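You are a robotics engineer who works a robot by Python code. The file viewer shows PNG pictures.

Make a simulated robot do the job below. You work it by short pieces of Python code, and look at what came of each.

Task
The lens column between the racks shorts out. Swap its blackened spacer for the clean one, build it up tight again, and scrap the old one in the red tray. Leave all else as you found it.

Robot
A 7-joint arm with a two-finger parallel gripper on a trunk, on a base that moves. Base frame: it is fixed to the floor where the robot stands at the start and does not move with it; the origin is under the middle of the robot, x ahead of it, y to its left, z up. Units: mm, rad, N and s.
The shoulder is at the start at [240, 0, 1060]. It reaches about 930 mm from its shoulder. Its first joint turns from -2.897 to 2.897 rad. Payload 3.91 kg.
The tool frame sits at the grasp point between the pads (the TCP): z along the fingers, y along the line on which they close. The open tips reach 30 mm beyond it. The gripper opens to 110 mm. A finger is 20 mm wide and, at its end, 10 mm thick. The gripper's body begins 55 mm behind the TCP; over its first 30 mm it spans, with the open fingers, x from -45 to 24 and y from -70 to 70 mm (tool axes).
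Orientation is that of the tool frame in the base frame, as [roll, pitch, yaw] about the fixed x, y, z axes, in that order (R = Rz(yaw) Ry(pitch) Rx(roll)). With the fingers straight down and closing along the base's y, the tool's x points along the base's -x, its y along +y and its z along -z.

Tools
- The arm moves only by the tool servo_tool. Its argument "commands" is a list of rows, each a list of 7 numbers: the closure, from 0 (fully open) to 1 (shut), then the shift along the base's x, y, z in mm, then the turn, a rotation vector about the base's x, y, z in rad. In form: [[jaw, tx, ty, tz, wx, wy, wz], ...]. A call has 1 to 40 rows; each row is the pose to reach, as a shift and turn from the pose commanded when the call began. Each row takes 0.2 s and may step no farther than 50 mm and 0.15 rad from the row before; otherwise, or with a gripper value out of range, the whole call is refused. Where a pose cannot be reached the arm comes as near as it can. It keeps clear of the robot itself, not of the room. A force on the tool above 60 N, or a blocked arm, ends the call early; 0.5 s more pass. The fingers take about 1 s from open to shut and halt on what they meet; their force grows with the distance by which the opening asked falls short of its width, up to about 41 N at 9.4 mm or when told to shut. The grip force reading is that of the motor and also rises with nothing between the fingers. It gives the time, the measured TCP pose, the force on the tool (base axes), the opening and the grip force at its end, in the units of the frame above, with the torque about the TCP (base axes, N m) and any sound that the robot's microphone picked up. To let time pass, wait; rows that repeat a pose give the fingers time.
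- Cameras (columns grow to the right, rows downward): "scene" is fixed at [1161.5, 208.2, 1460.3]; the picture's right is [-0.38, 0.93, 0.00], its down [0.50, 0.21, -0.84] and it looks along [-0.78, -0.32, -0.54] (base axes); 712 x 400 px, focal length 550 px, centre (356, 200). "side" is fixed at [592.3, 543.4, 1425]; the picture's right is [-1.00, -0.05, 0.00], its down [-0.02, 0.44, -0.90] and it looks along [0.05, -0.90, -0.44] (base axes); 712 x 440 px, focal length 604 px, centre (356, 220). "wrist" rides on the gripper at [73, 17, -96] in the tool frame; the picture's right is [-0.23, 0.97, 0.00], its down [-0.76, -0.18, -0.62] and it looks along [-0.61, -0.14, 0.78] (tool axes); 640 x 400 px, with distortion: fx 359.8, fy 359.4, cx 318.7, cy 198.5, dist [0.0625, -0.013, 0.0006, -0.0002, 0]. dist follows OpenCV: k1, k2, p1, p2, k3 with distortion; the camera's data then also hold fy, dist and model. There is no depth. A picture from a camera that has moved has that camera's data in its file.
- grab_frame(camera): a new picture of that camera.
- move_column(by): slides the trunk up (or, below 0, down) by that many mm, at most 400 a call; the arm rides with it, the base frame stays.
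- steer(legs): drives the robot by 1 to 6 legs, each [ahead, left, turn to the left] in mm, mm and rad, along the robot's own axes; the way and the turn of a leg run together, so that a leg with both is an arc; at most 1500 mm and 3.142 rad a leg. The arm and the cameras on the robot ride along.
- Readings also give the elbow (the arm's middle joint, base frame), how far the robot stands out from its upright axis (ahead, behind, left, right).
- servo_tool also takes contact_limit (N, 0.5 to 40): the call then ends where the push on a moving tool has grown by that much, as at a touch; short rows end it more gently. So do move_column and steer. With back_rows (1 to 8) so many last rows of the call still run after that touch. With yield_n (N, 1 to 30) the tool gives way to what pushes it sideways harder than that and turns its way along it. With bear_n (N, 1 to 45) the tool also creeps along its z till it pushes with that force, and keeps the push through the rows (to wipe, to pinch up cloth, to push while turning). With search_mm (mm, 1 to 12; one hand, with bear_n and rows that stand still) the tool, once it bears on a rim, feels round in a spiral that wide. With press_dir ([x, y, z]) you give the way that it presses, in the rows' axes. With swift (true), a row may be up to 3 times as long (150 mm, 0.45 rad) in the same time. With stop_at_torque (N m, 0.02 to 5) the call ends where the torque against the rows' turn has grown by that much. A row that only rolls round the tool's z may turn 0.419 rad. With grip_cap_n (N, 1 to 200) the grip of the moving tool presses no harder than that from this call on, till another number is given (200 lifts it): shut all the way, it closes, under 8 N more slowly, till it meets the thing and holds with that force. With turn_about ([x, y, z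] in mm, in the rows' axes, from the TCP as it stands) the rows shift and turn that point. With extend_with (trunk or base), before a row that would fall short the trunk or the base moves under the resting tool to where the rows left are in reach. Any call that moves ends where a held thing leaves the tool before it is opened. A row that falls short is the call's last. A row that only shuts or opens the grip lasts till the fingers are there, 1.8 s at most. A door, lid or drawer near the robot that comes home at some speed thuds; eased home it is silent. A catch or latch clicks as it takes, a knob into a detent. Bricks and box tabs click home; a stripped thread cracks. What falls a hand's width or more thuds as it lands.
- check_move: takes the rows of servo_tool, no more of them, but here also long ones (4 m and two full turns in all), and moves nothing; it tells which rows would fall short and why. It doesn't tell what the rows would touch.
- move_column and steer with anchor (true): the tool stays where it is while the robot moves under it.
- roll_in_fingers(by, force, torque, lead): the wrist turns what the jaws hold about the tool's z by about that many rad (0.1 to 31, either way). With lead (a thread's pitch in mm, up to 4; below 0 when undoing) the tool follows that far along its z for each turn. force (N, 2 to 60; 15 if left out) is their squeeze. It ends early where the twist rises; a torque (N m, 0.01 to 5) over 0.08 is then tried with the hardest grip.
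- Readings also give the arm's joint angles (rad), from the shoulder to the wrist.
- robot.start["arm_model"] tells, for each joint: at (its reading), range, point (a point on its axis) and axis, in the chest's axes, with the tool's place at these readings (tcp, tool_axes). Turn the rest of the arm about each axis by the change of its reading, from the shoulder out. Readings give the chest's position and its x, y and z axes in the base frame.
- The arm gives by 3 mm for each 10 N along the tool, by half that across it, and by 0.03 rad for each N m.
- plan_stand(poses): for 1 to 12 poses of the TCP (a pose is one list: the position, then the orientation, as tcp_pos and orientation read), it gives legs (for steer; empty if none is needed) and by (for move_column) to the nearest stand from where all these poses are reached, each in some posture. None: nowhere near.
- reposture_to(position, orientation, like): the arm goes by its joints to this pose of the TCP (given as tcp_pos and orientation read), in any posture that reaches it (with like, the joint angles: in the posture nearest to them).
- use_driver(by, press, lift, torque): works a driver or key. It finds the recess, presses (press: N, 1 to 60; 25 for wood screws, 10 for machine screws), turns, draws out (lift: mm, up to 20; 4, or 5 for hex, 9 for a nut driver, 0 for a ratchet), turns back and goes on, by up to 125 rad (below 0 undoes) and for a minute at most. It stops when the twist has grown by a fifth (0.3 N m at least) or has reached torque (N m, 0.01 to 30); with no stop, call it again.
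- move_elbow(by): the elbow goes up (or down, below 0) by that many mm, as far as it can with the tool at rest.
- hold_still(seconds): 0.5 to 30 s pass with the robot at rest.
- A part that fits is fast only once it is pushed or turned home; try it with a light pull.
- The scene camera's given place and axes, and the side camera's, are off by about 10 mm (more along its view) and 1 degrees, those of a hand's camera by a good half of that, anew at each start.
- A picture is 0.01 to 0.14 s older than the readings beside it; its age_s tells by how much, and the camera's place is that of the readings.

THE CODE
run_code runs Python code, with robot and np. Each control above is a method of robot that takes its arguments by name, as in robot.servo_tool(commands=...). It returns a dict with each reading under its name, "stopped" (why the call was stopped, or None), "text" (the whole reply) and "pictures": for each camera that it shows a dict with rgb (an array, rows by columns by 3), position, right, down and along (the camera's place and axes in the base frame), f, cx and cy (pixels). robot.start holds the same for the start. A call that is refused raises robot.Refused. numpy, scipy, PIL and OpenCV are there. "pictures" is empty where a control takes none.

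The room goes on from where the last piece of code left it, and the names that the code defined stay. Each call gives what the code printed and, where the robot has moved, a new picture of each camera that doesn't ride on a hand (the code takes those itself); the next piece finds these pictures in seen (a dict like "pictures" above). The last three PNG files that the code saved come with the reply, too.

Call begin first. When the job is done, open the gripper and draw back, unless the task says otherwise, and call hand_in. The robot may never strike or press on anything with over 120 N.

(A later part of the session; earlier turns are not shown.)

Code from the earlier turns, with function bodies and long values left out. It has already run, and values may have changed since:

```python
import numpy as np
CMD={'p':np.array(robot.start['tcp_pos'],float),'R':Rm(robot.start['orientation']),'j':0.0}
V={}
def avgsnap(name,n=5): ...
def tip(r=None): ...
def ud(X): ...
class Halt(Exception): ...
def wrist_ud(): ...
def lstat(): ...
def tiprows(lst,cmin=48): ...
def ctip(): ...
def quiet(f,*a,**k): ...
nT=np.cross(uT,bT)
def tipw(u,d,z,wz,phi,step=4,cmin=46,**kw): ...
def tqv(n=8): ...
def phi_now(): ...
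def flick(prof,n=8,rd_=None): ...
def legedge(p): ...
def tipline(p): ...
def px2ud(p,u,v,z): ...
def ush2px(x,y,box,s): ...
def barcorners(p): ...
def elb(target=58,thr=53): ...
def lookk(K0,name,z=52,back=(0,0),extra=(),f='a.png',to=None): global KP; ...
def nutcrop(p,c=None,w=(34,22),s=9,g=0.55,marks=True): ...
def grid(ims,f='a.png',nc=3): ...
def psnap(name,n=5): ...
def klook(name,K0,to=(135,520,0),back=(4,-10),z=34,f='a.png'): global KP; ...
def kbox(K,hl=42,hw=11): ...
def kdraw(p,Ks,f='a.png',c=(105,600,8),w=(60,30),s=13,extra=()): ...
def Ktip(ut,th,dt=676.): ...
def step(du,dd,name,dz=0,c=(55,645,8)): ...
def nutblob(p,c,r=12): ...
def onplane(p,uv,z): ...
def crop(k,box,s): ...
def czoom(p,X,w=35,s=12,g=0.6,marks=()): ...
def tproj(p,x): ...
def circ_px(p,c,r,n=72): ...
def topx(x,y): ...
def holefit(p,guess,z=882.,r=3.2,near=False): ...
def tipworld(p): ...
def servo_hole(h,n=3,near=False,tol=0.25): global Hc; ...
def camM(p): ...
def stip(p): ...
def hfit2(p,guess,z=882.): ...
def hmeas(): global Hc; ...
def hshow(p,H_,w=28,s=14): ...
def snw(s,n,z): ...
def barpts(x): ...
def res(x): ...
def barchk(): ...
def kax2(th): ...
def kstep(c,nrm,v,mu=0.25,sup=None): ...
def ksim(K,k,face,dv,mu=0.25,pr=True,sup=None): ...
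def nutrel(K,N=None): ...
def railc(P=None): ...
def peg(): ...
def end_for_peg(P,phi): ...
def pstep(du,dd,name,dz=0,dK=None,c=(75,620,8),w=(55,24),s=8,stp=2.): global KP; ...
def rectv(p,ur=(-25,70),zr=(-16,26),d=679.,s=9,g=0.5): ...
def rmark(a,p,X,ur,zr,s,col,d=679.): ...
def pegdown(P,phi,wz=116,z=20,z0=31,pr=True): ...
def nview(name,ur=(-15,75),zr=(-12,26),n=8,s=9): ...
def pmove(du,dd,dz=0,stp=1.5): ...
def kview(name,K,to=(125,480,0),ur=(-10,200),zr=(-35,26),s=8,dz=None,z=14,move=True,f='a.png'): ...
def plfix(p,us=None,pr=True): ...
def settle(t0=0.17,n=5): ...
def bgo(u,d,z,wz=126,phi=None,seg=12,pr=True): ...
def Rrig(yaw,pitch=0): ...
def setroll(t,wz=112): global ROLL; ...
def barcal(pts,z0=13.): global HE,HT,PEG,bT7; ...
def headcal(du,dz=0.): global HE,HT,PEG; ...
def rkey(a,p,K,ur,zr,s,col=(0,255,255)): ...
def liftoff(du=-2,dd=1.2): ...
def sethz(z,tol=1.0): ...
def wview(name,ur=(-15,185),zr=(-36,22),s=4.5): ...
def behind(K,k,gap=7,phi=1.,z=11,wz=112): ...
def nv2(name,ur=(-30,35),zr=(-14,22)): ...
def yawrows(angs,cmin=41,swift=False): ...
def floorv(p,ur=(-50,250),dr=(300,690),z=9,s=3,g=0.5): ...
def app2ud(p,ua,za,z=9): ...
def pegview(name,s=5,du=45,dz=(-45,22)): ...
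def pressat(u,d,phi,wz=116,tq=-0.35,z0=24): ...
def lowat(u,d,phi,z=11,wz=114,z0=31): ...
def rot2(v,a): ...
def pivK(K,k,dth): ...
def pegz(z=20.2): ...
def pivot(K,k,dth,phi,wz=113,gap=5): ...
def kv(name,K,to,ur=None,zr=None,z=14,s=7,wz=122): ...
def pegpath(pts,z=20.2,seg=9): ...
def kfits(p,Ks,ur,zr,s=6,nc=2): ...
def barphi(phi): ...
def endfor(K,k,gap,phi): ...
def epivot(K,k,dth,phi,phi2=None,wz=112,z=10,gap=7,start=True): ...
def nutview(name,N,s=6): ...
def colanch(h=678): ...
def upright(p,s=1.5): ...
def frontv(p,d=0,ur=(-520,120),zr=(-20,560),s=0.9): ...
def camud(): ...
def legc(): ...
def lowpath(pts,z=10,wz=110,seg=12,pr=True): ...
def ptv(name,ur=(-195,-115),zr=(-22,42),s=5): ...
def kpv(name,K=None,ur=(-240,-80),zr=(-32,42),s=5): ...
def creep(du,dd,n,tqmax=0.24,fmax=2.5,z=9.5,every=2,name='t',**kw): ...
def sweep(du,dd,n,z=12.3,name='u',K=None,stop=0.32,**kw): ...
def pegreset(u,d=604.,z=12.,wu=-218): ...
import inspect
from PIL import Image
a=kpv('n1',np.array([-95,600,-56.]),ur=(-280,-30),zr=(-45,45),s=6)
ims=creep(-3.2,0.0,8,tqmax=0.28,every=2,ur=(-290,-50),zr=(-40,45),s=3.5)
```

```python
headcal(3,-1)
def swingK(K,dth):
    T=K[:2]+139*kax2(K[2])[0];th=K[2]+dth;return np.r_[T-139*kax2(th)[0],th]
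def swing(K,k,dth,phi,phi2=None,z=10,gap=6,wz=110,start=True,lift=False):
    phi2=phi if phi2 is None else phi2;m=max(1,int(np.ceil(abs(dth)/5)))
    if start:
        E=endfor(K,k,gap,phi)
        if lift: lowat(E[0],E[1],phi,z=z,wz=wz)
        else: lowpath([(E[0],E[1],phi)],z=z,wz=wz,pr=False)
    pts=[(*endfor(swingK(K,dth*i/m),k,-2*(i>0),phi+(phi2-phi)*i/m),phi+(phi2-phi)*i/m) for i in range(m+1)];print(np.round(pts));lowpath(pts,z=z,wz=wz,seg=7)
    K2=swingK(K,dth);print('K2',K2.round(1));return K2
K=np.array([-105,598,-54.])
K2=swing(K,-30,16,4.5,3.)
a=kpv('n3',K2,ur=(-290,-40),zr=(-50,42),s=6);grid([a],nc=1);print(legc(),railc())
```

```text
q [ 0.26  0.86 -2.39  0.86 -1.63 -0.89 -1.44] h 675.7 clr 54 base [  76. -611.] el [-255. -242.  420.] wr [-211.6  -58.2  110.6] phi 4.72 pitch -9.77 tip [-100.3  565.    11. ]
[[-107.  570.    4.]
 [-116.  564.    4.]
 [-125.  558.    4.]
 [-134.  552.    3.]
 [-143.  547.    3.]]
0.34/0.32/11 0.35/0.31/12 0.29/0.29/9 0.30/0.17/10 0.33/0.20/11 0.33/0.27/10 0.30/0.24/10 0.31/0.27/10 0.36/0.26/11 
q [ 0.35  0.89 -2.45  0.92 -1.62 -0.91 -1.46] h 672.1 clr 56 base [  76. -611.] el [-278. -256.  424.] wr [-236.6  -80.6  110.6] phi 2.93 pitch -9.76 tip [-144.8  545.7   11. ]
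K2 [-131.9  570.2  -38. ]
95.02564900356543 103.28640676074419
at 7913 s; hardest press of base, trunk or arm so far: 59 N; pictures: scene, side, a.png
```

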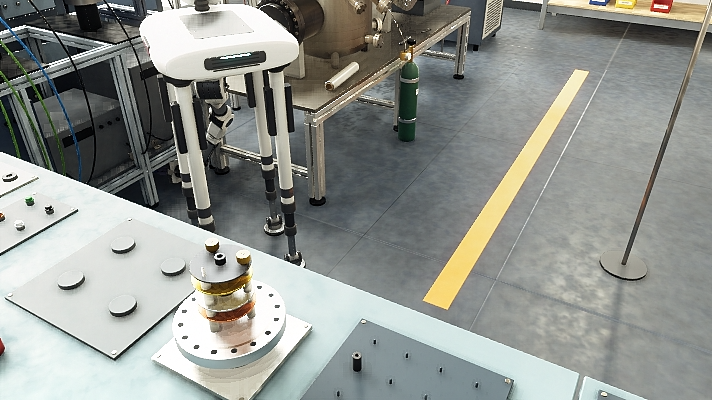

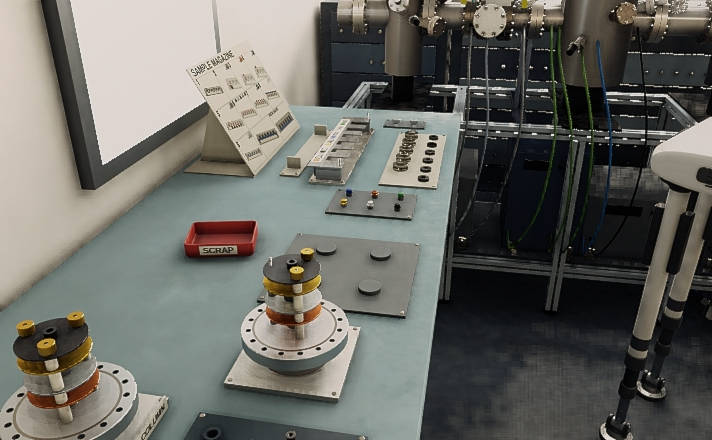

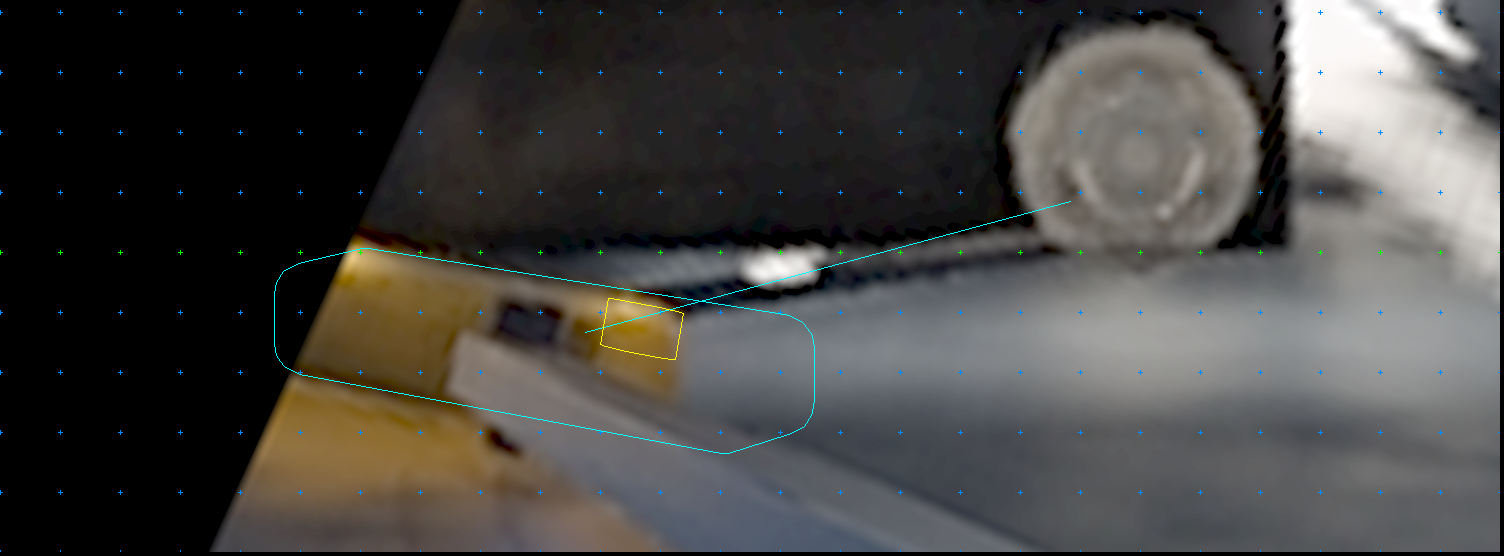

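```python
headcal(15.5,-1.0)
quiet(tiprows,[(3,-2,0),(7,-5,1),(7,-5,1)],cmin=41);elb()
K=np.array([-117,583.,-46.5]);E=endfor(K,30,7,4.);E0=endfor(K,0,12,4.);print(E0,E,phi_now())
lowpath([(*E0,3.),(*E,4.)],z=10,pr=False)
V['n4']=plfix(avgsnap('n4',6)); kfits(V['n4'],[K,(-114,586,-48)],(-280,-30),(-50,42),s=6,nc=1); print(legc(), railc(), tqv(2))
```

```text
[-93.32598272 569.80149307] [-76.30221731 595.00449707] 3.0018062707833395

q [ 0.16  0.82 -2.29  0.75 -1.65 -0.84 -1.4 ] h 672.1 clr 48 base [  76. -611.] el [-231. -226.  410.] wr [-195.5  -29.3  109.2] phi 3.93 pitch -9.93 tip [-77.1 594.4  10.5]
plinth 0.0 from 14 of 31, u -253..-52
55.40646607607899 62.17583175310651 [ 0.284  0.025 -0.257]
at 7933 s; hardest press of base, trunk or arm so far: 59 N; pictures: scene, side, a.png
```

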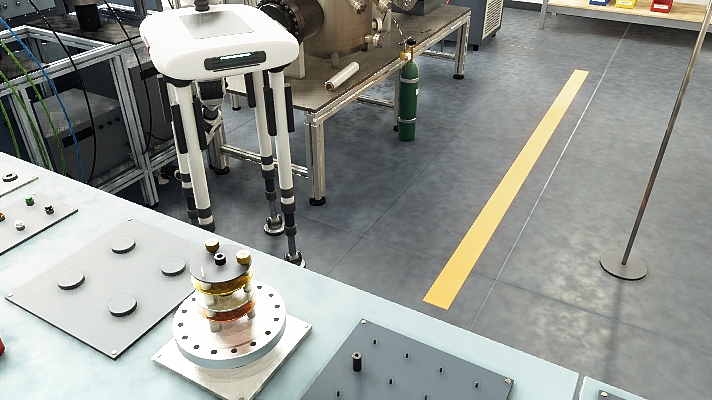

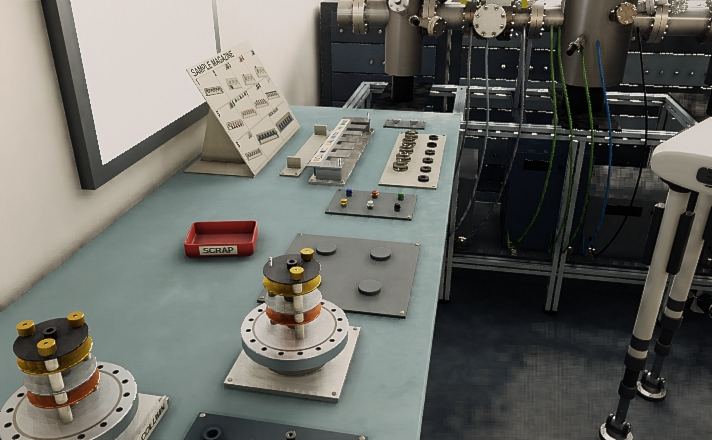

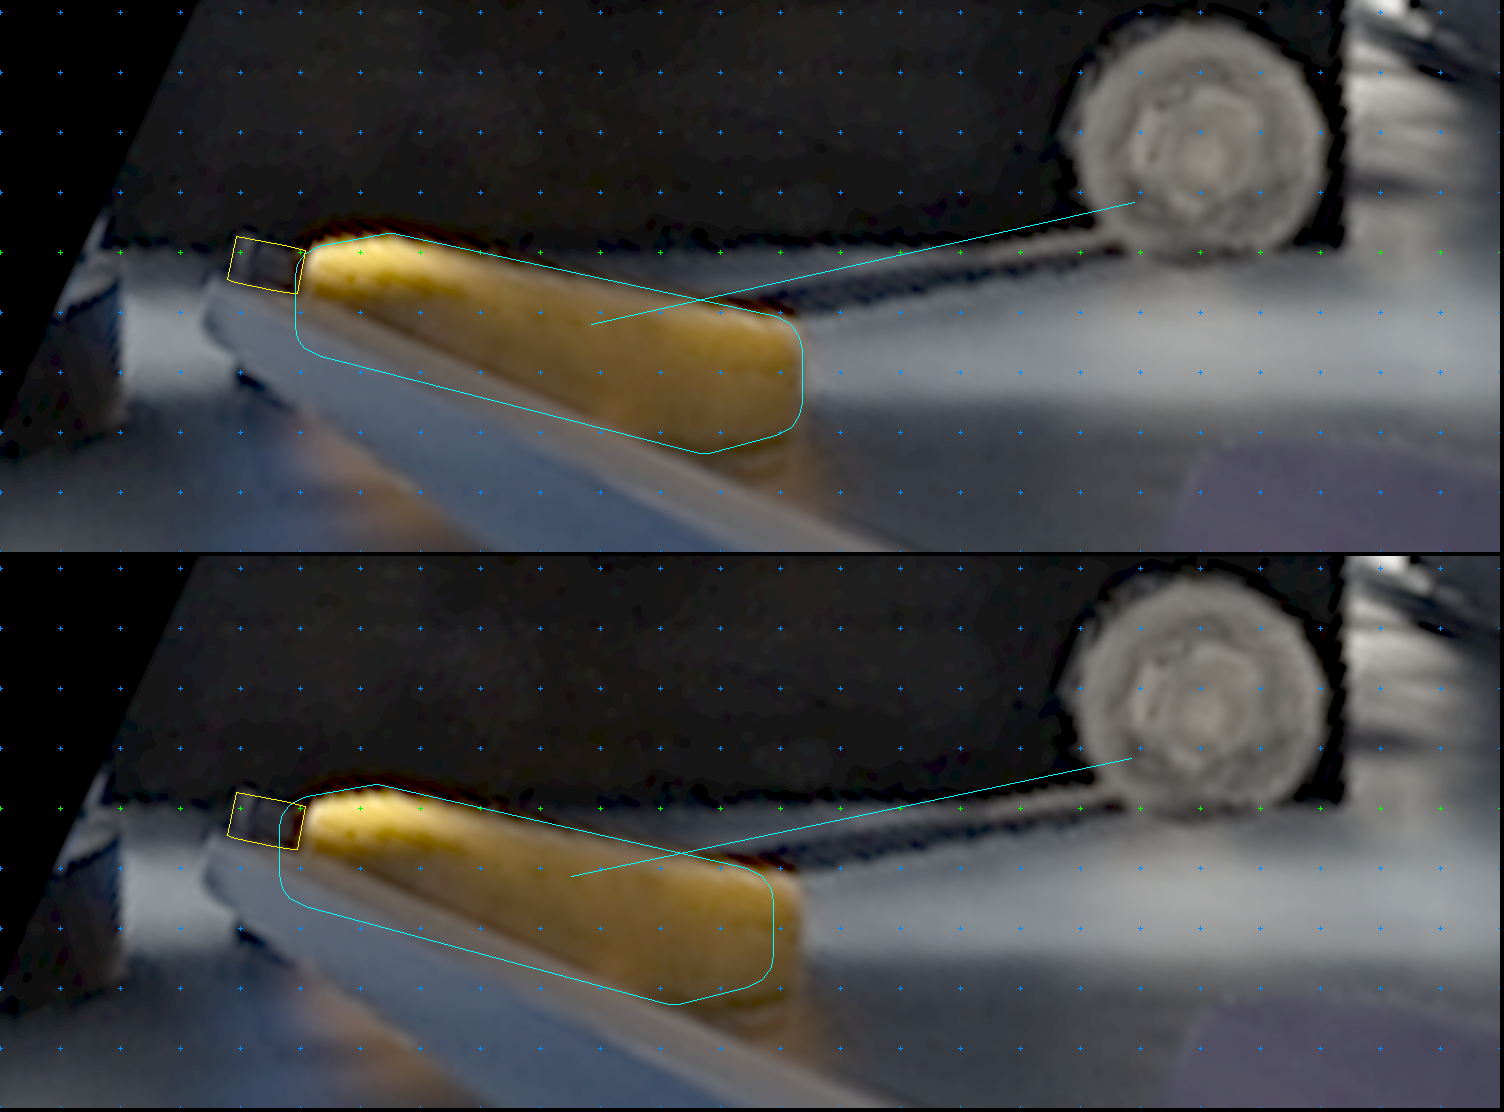

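```python
quiet(tiprows,[(-3,-1,0),(-7,-3,0),(-10,-4,0),(-10,-4,0)],cmin=41);elb();print(tqv(2))
try: ims=creep(-0.7,3.4,7,tqmax=0.3,every=3,ur=(-290,-50),zr=(-40,45),s=3.5)
except Halt as e: print(e)
a=kpv('n5',swingK(np.array([-124,590,-50.]),-4),ur=(-290,-40),zr=(-50,42),s=6);grid([a],nc=1);print(legc(),railc());lstat()
```

```text
[0.294 0.08  1.124]
[-87.  594.8  10.4] [0.29  0.025 0.614]
[-86.5 597.1  11.1] [0.288 0.01  0.03 ]
[-88.4 599.4  10.1] [0.314 0.11  0.291]
[-89.7 604.5   7.8] [0.309 0.01  0.059]
[-87.8 607.4   9.1] [0.299 0.23  0.128]
[-86.9 610.8   7.8] [0.271 0.25  0.522]
[-88.7 614.4   8.1] [0.325 0.225 0.167]
77.50123917593133 43.53284246234529
q [-0.02  0.89 -2.52  0.61 -1.37 -0.95 -1.27] h 667.7 clr 53 base [  76. -611.] el [-205. -194.  418.] wr [-210.1   -8.4  107.2] phi 3.85 pitch -9.85 tip [-92.6 615.6   9.1]
at 7954 s; hardest press of base, trunk or arm so far: 59 N; pictures: scene, side, a.png
```

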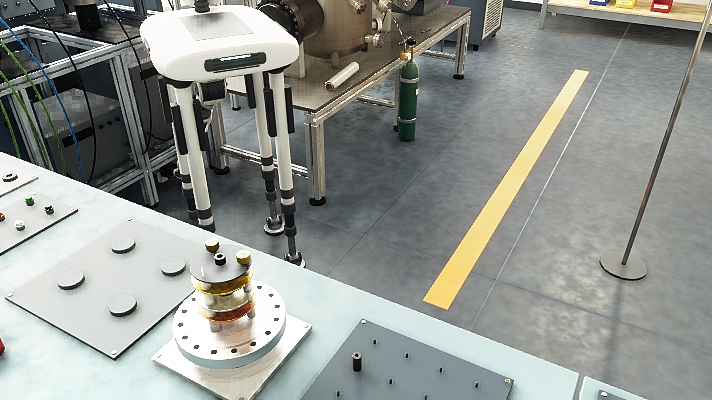

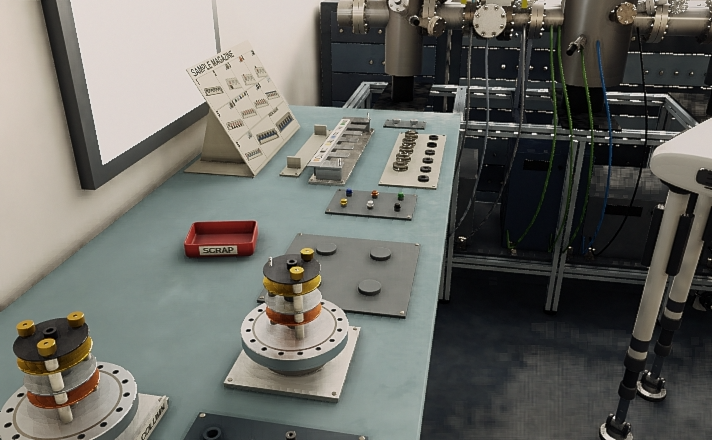

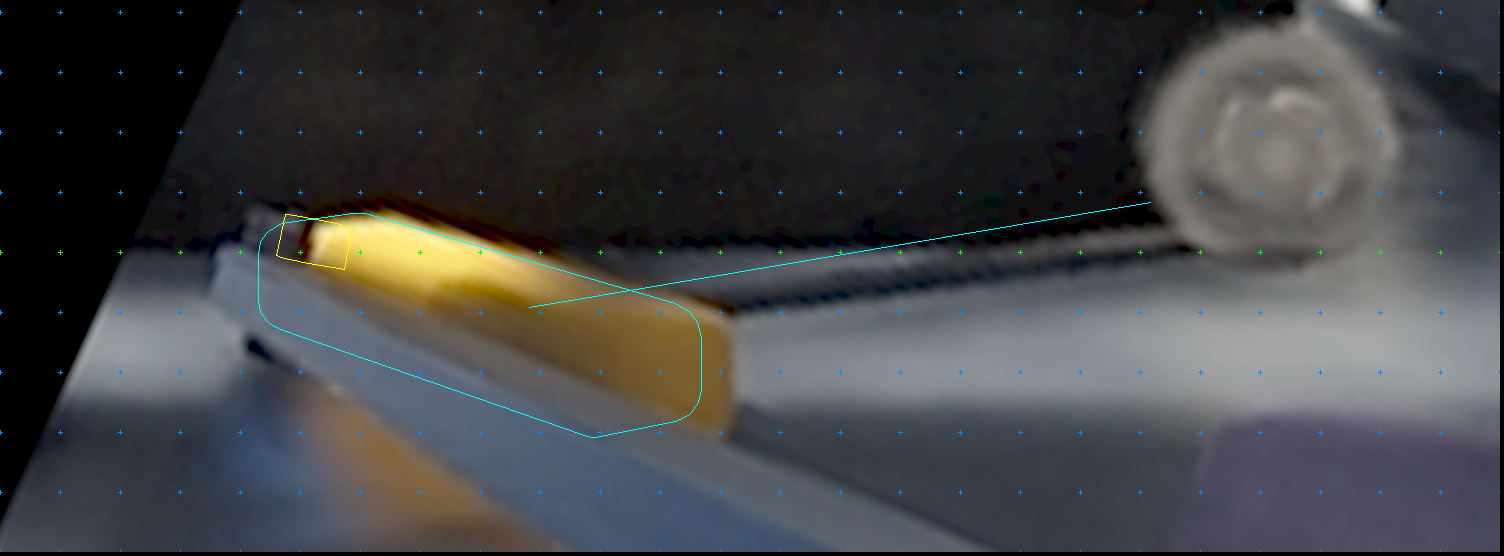

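```python
headcal(5,1.0)
def resetyaw(mm,d=592.,w=-207):
    ph=float((-76-(w+45+bodyoff()))/11.) if False else None
    c=ctip();quiet(tiprows,[(2,-3,0.5),(5,-7,1),(5,-7,1)],cmin=41);elb()
    ph=phi_now()+(-76-ctip()[0])/11.+(wrist_ud()[0]-w)/11.;lowpath([(-76,d,ph)],z=10,pr=False);tot=0;n=0
    while tot<mm and n<30:
        c=ctip();e=10-ud(tip())[2];zc=np.clip(c[2]+0.5*e*(abs(e)>1),7,12.5);quiet(tipw,c[0]+4,c[1],zc,110,phi_now()+4/11.,step=2,cmin=42);t=tqv(1);elb();n+=1
        print('%.0f:%.2f'%(ud(tip())[0],t[1]),end=' ')
        if t[1]<-0.17 or tot>0: tot+=4
        if legc()<44 or abs(t[1])>0.5: print('stop',legc());break
    for i in range(3):
        c=ctip();quiet(tipw,c[0]-4,c[1],c[2],110,phi_now()-4/11.,step=2,cmin=42);print('| %.0f:%.2f'%(ud(tip())[0],tqv(1)[1]),end=' ');elb()
    print();lstat();return tot
print(resetyaw(40))
V['n6']=plfix(avgsnap('n6',6)); kfits(V['n6'],[(-122,597,-54),(-119,598,-55)],(-280,-10),(-50,42),s=6,nc=1); print(legc(), railc(), tqv(2))
```

```text
q [ 0.15  0.86 -2.37  0.76 -1.58 -0.88 -1.38] h 669.0 clr 51 base [  76. -611.] el [-236. -221.  415.] wr [-205.9  -31.6  108.1] phi 4.36 pitch -9.99 tip [-78.  591.2  10.9]
-74:0.00 -68:0.00 -66:0.05 -64:-0.15 -57:-0.02 -54:-0.22 -46:-0.17 -47:-0.22 -41:-0.26 -37:-0.24 -35:-0.21 -28:-0.20 -26:-0.27 -22:-0.28 -20:-0.29 | -20:-0.16 | -21:0.07 | -28:0.10 
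q [ 0.06  0.87 -2.43  0.69 -1.58 -0.91 -1.29] h 670.7 clr 54 base [  76. -611.] el [-220. -206.  419.] wr [-205.1  -18.3  109.4] phi 8.83 pitch -10.13 tip [-29.1 592.2  10.4]
40
plinth -0.7 from 15 of 27, u -190..-52
58.18236910642213 51.17123732816761 [-0.01   0.005  0.827]
at 7987 s; hardest press of base, trunk or arm so far: 59 N; pictures: scene, side, a.png
```

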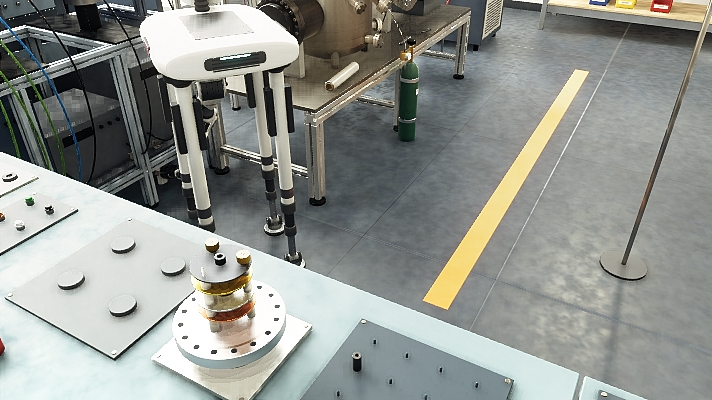

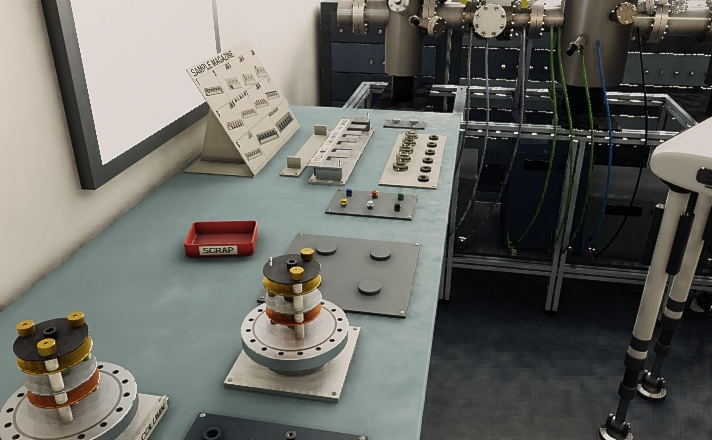

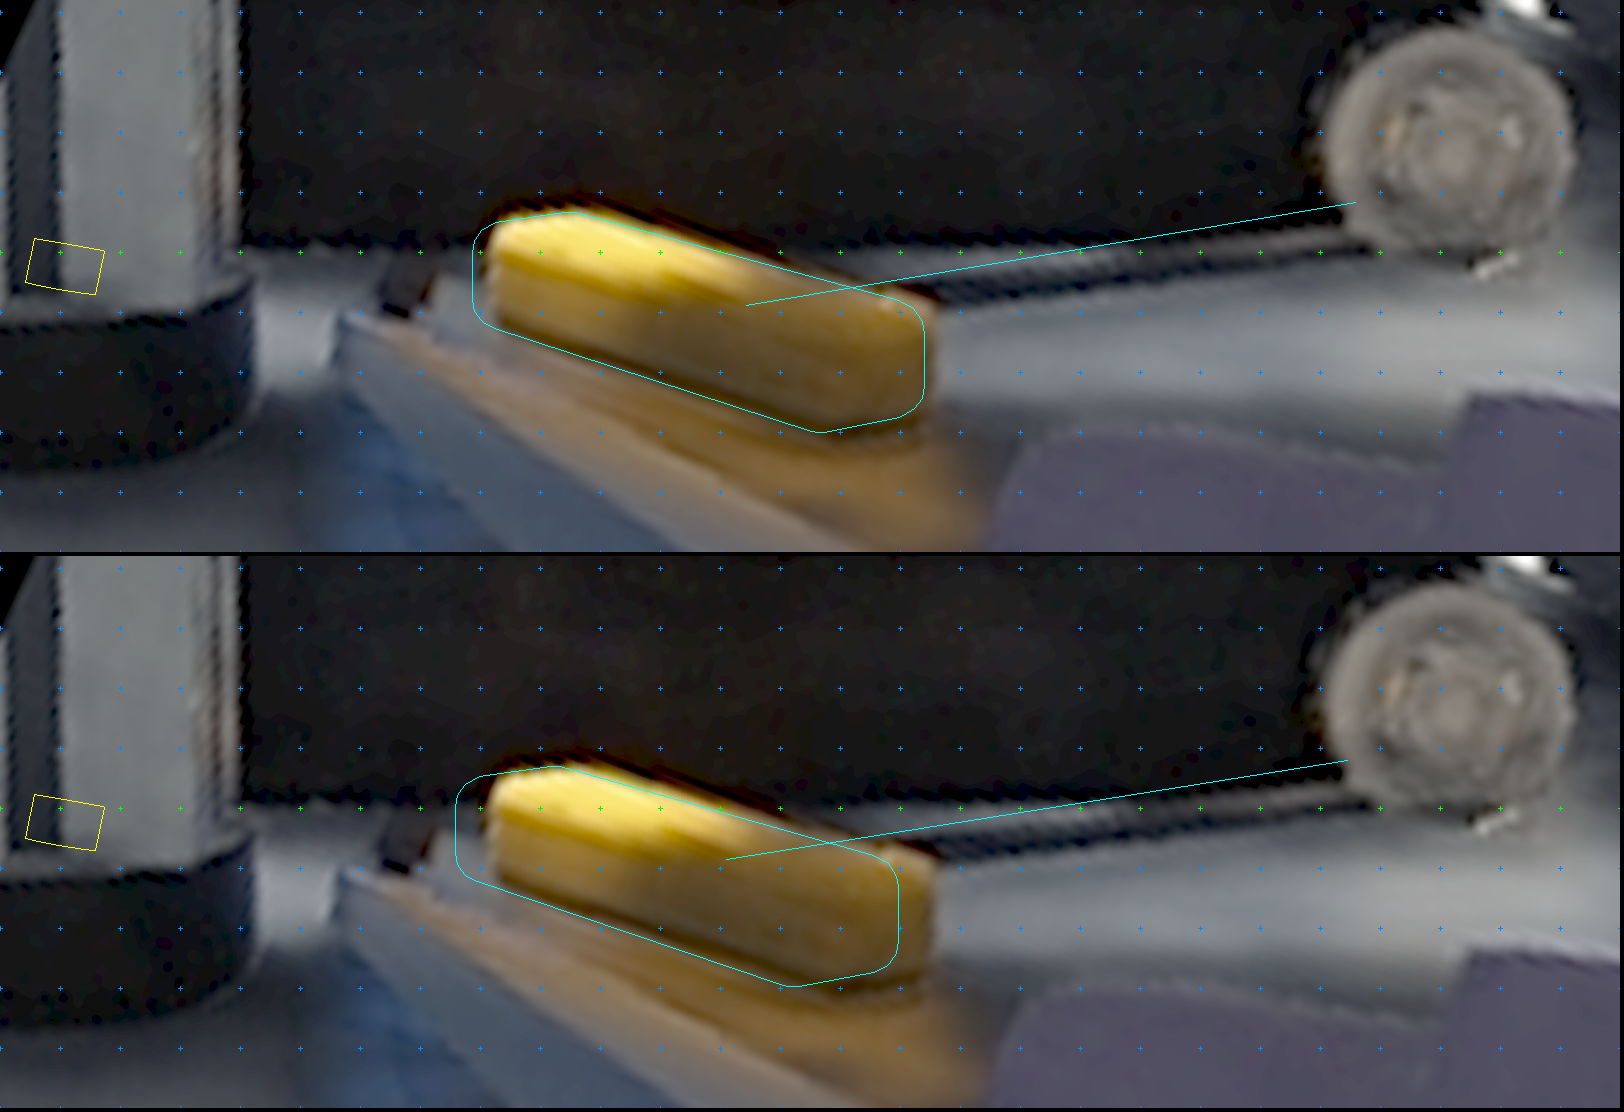

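```python
headcal(-49,0);print(ud(tip()),ctip(),CMD['R'].apply(nT))
dz=14-ud(tip())[2];quiet(tiprows,[(0,0,dz*(i+1)/4) for i in range(4)]+[(0,0,dz)]*2,cmin=41);elb();lstat();print(tqv(2))
V['n7']=plfix(avgsnap('n7',6));kfits(V['n7'],[(-124,596,-53.5)],(-280,-10),(-60,42),s=6,nc=1)
Image.fromarray(np.clip(255*(V['n7']['rgb']/255.)**0.6,0,255).astype('uint8')[:260,200:460]).resize((1040,1040),Image.BICUBIC).save('b.png')
```

```text
[-77.78603272 598.00373284   0.08768318] [-77.010785   597.85918386   0.32959839] [0.97882556 0.00371216 0.20466252]
q [ 0.08  0.87 -2.41  0.71 -1.6  -0.92 -1.31] h 669.7 clr 53 base [  76. -611.] el [-224. -209.  418.] wr [-203.9  -20.8  109.5] phi 8.84 pitch -9.26 tip [-76.5 597.1   9.5]
[ 0.294  0.01  -0.084]
plinth 2.1 from 14 of 21, u -199..-55
at 7990 s; hardest press of base, trunk or arm so far: 59 N; pictures: scene, side, a.png, b.png
```

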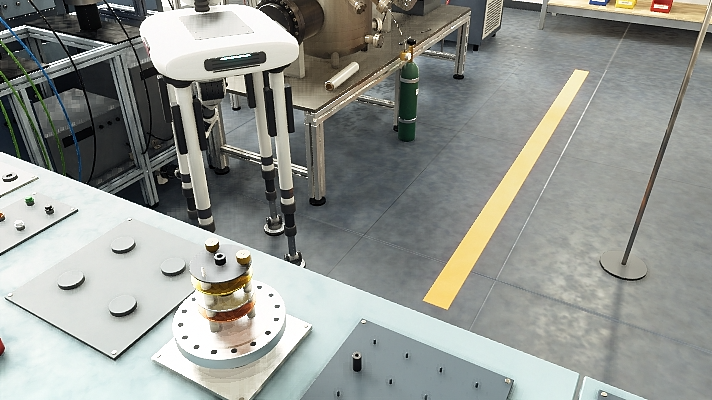

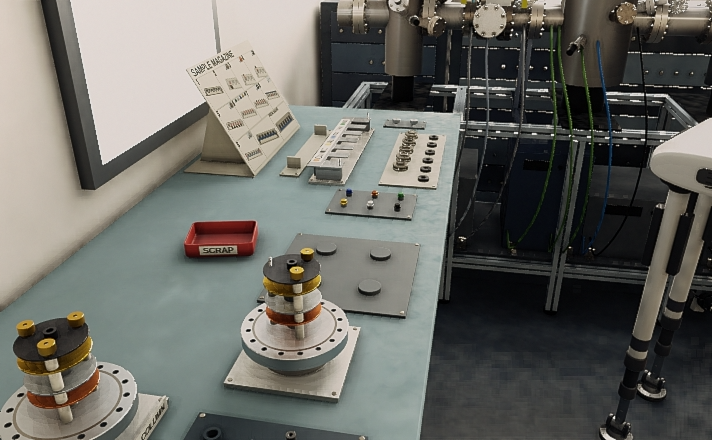

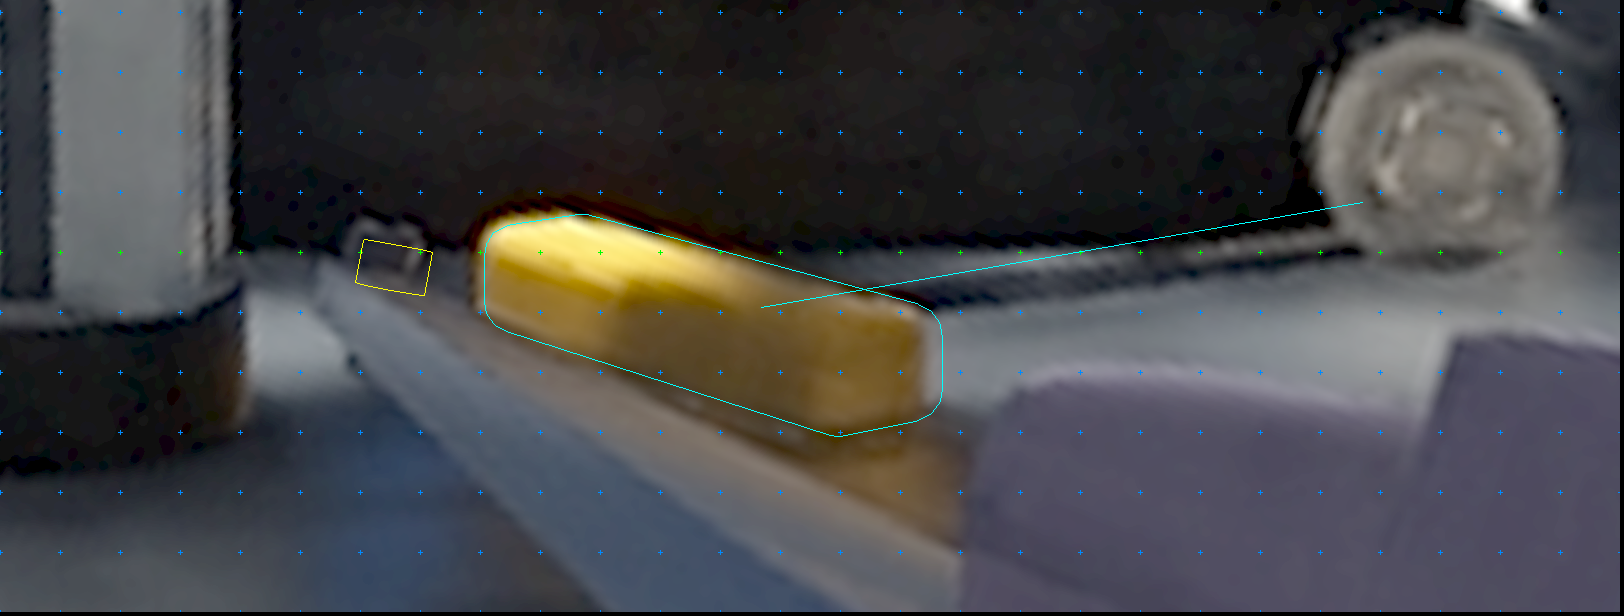

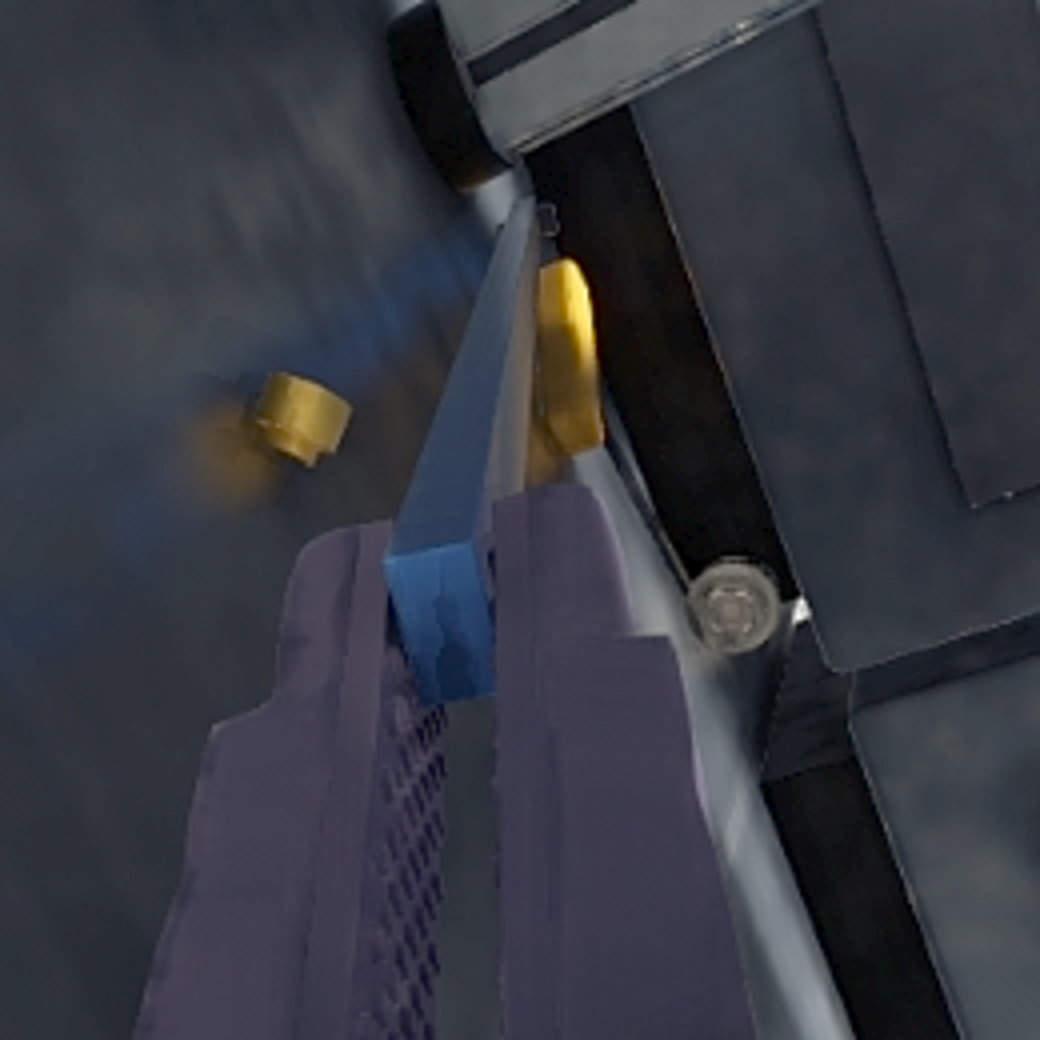

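```python
headcal(1.5,2.5)
K=np.array([-122,596,-53.5]);E=endfor(K,-30,8,4.5)
lowpath([(-84,585,8.),(*E,5.)],z=10.5,pr=False)
def hslip(name,K,ur=(-300,-50),zr=(-50,42),s=6): a=kpv(name,K,ur=ur,zr=zr,s=s);return a
K2=swing(K,-30,15,5.,3.,start=False)
grid([hslip('n8',swingK(K,9))],nc=1);print(legc(),railc(),swingK(K,9))
```

```text
q [ 0.26  0.88 -2.43  0.92 -1.57 -0.92 -1.48] h 669.2 clr 54 base [  76. -611.] el [-262. -239.  420.] wr [-205.2  -62.5  109.1] phi 5.05 pitch -9.35 tip [-118.   562.7   11. ]
[[-124.  568.    5.]
 [-136.  561.    4.]
 [-147.  553.    4.]
 [-158.  547.    3.]]
0.28/0.00/11 0.36/0.21/10 0.37/0.32/10 0.35/0.22/10 0.32/0.04/10 0.35/0.26/11 0.42/0.35/10 0.34/0.28/10 
q [ 0.36  0.88 -2.43  0.96 -1.62 -0.9  -1.49] h 669.2 clr 53 base [  76. -611.] el [-279. -259.  420.] wr [-225.2  -80.   108.3] phi 3.14 pitch -9.38 tip [-158.9  547.6    9.8]
K2 [-147.2  569.9  -38.5]
83.29193606464119 104.08326395993767 [-136.30971589  579.53855493  -44.5       ]
at 8021 s; hardest press of base, trunk or arm so far: 59 N; pictures: scene, side, a.png
```

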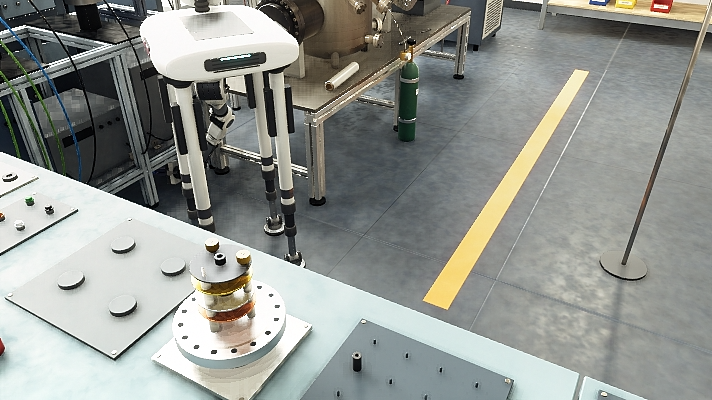

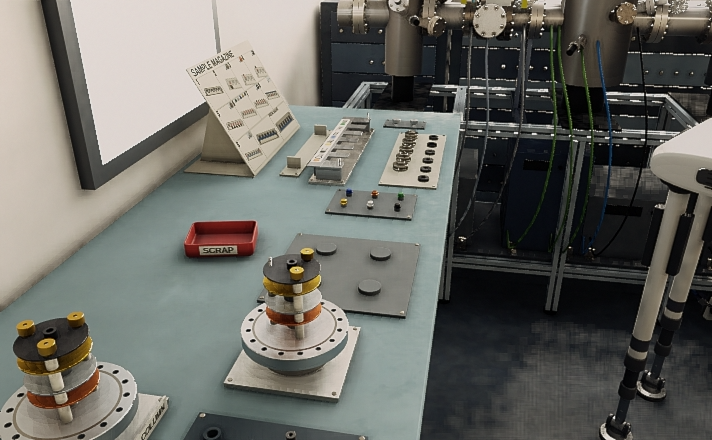

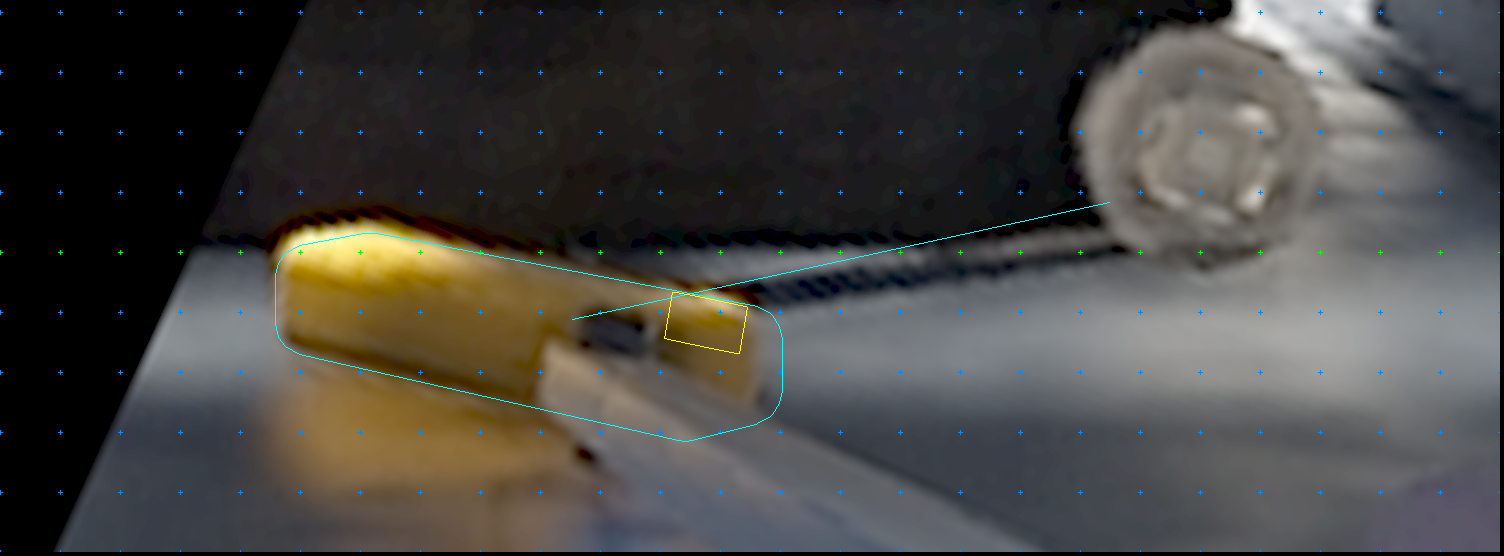

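```python
headcal(12,-3.2)
quiet(tiprows,[(3,-2,0),(7,-5,1),(7,-5,1)],cmin=41);elb()
K=np.array([-134,584.,-46.3]);E=endfor(K,28,1,4.);E0=endfor(K,0,12,4.);E1=endfor(K,28,8,4.);print(E0,E,phi_now())
lowpath([(*E0,4.),(*E1,4.),(*E,4.)],z=10,pr=False)
try: ims=creep(-0.7,3.0,4,tqmax=0.3,every=1,ur=(-300,-180),zr=(-15,50),s=5)
except Halt as e: print(e)
grid(ims,nc=2);print(legc(),railc());lstat()
```

```text
[-110.3813489   570.74335285] [-98.98928    598.58613946] 3.0010516544708676
Traceback (most recent call last):
  File "code716", line 4, in <module>
    lowpath([(*E0,4.),(*E1,4.),(*E,4.)],z=10,pr=False)
    ~~~~~~~^^^^^^^^^^^^^^^^^^^^^^^^^^^^^^^^^^^^^^^^^^^
  File "code675", line 13, in lowpath
    if railc()<43 or legc()<42: raise Halt('frame')
                                ^^^^^^^^^^^^^^^^^^^
Halt: frame
at 8040 s; hardest press of base, trunk or arm so far: 59 N; pictures: scene, side
```

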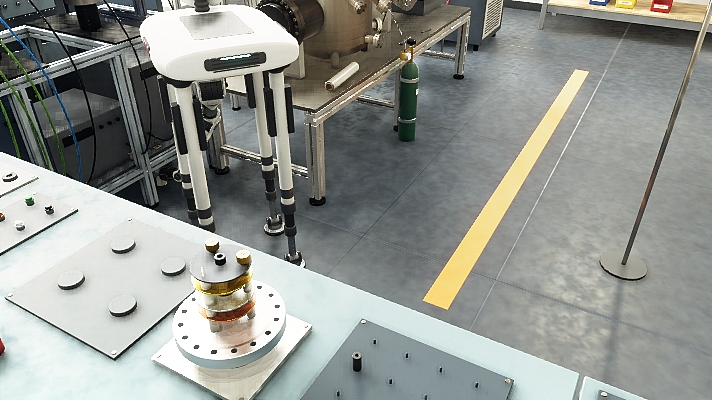

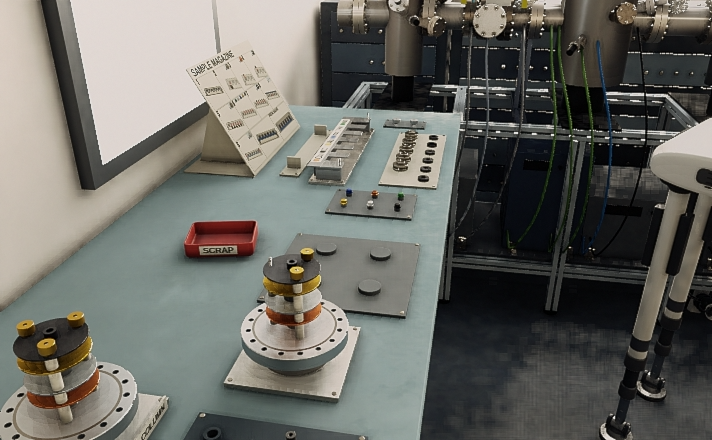

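```python
print(legc(),railc());lstat()
c=ctip();quiet(tipw,c[0],c[1],c[2],110,6.2,step=2.5,cmin=42);elb();print(legc())
E=endfor(K,28,1,6.5);E1=endfor(K,28,8,6.5)
lowpath([(*E1,6.8),(*E,6.5)],z=10,pr=False)
try: ims=creep(-0.7,3.0,4,tqmax=0.3,every=1,ur=(-300,-180),zr=(-15,50),s=5)
except Halt as e: print(e)
grid(ims,nc=2);print(legc(),railc());lstat()
```

```text
40.74223772350106 63.987863230457386
q [ 0.13  0.86 -2.37  0.82 -1.5  -0.9  -1.48] h 669.4 clr 52 base [  76. -611.] el [-233. -218.  416.] wr [-181.5  -33.   108.8] phi 3.88 pitch -9.42 tip [-94.4 592.6   9.2]
61.8298110983144

q [ 0.13  0.86 -2.37  0.71 -1.65 -0.89 -1.31] h 669.7 clr 52 base [  76. -611.] el [-232. -218.  415.] wr [-216.5  -23.6  109.4] phi 6.59 pitch -9.43 tip [-99.8 597.2   9.7]
[-101.5  600.9   10. ] [ 0.32   0.045 -0.054]
[-99.9 601.7  10.1] [ 0.295  0.13  -0.383]
[-102.7  605.7   10.5] [0.3   0.115 0.446]
[-102.7  609.     9.1] [0.325 0.085 0.573]
76.6444460414426 46.46828856651236
q [ 0.01  0.89 -2.5   0.62 -1.46 -0.95 -1.25] h 668.3 clr 53 base [  76. -611.] el [-211. -198.  419.] wr [-217.   -12.4  108.2] phi 6.14 pitch -9.30 tip [-105.2  609.6    9.9]
at 8057 s; hardest press of base, trunk or arm so far: 59 N; pictures: scene, side, a.png
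```

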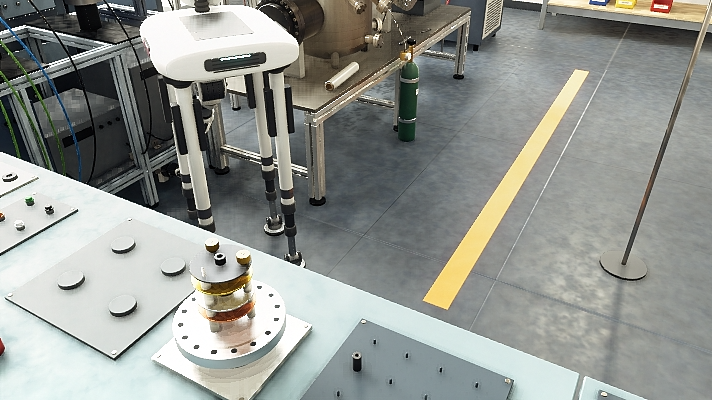

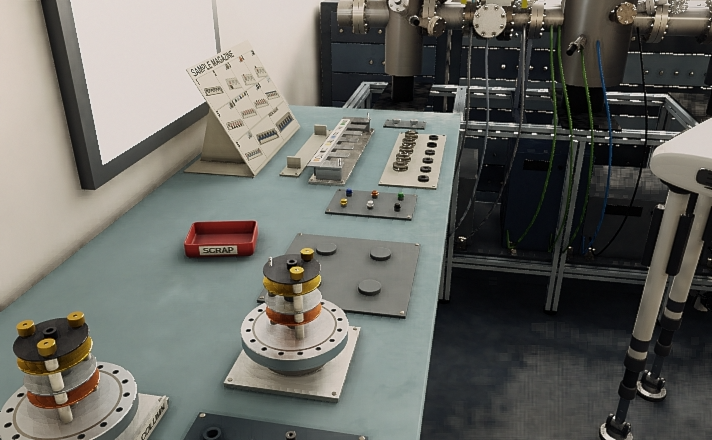

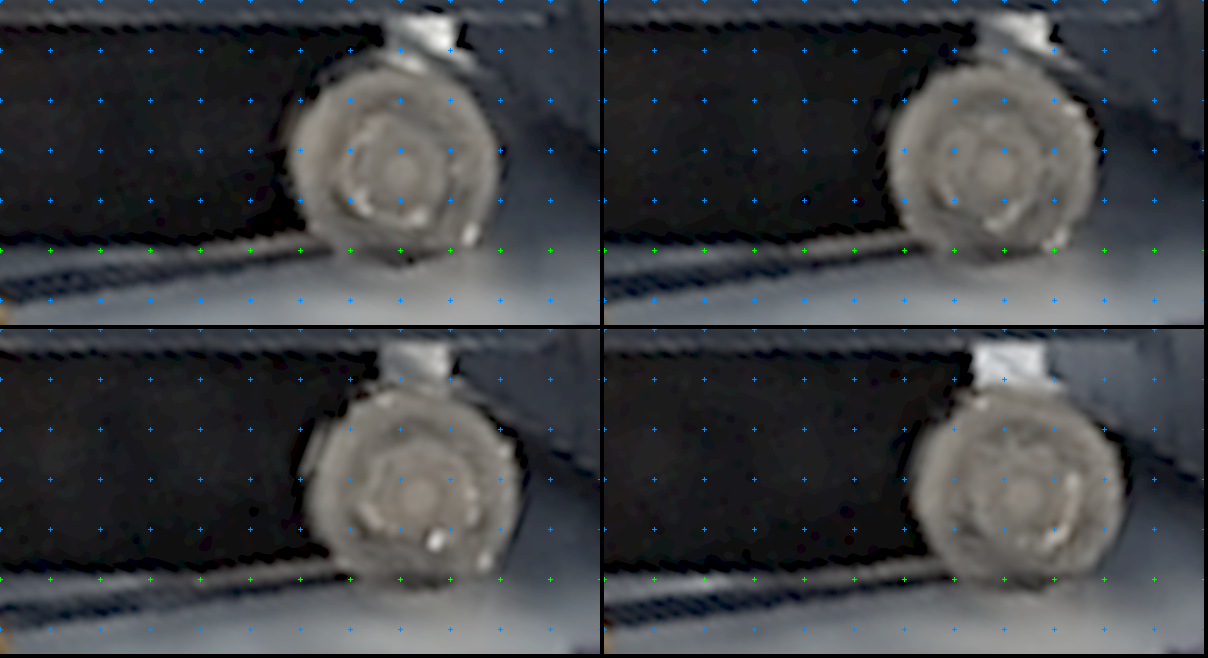

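```python
quiet(tiprows,[(2,-3,0.5),(5,-7,1),(5,-7,1)],cmin=41);elb()
K=np.array([-137,593.,-51.5]);E=endfor(K,-28,8,4.5)
lowpath([(*E,5.)],z=10.5,pr=False)
V['n9']=plfix(avgsnap('n9',6));kfits(V['n9'],[K,(-134,594,-52.5)],(-300,-50),(-50,42),s=6,nc=1)
def swing2(K,k,dth,w0,w1,slip=0.35,z=10,pr=True):
    m=max(1,int(np.ceil(abs(dth)/2.5)))
    for i in range(m+1):
        w=w0+(w1-w0)*i/m;E=endfor(swingK(K,dth*i/m),k,-1.5*(i>0),phi_now());c=ctip();ph=phi_now()+((E[0]-c[0])-(w-wrist_ud()[0]))/11.
        e=z-ud(tip())[2];zc=np.clip(c[2]+0.5*e*(abs(e)>1),z-3,z+2.5);quiet(tipw,E[0],E[1],zc,110,ph,step=2.5,cmin=42);t=tqv(1);elb()
        if pr: print('%.2f/%.2f/%.0f'%(t[0],t[1],ud(tip())[2]),end=' ')
        if t[1]>0.17: s_=slip*abs(E[0]-c[0]);headcal(s_,-0.2*s_)
        if railc()<43 or legc()<42: raise Halt('frame')
    print();lstat();return swingK(K,dth)
print(legc(),railc())
```

```text
q [ 0.31  0.87 -2.4   0.88 -1.68 -0.89 -1.41] h 670.0 clr 53 base [  76. -611.] el [-268. -248.  419.] wr [-231.7  -64.4  109.9] phi 4.97 pitch -9.52 tip [-132.7  559.4    9.4]
plinth -0.9 from 29 of 42, u -349..-70
87.01533278411367 90.16579488772864
at 8070 s; hardest press of base, trunk or arm so far: 59 N; pictures: scene, side, a.png
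```

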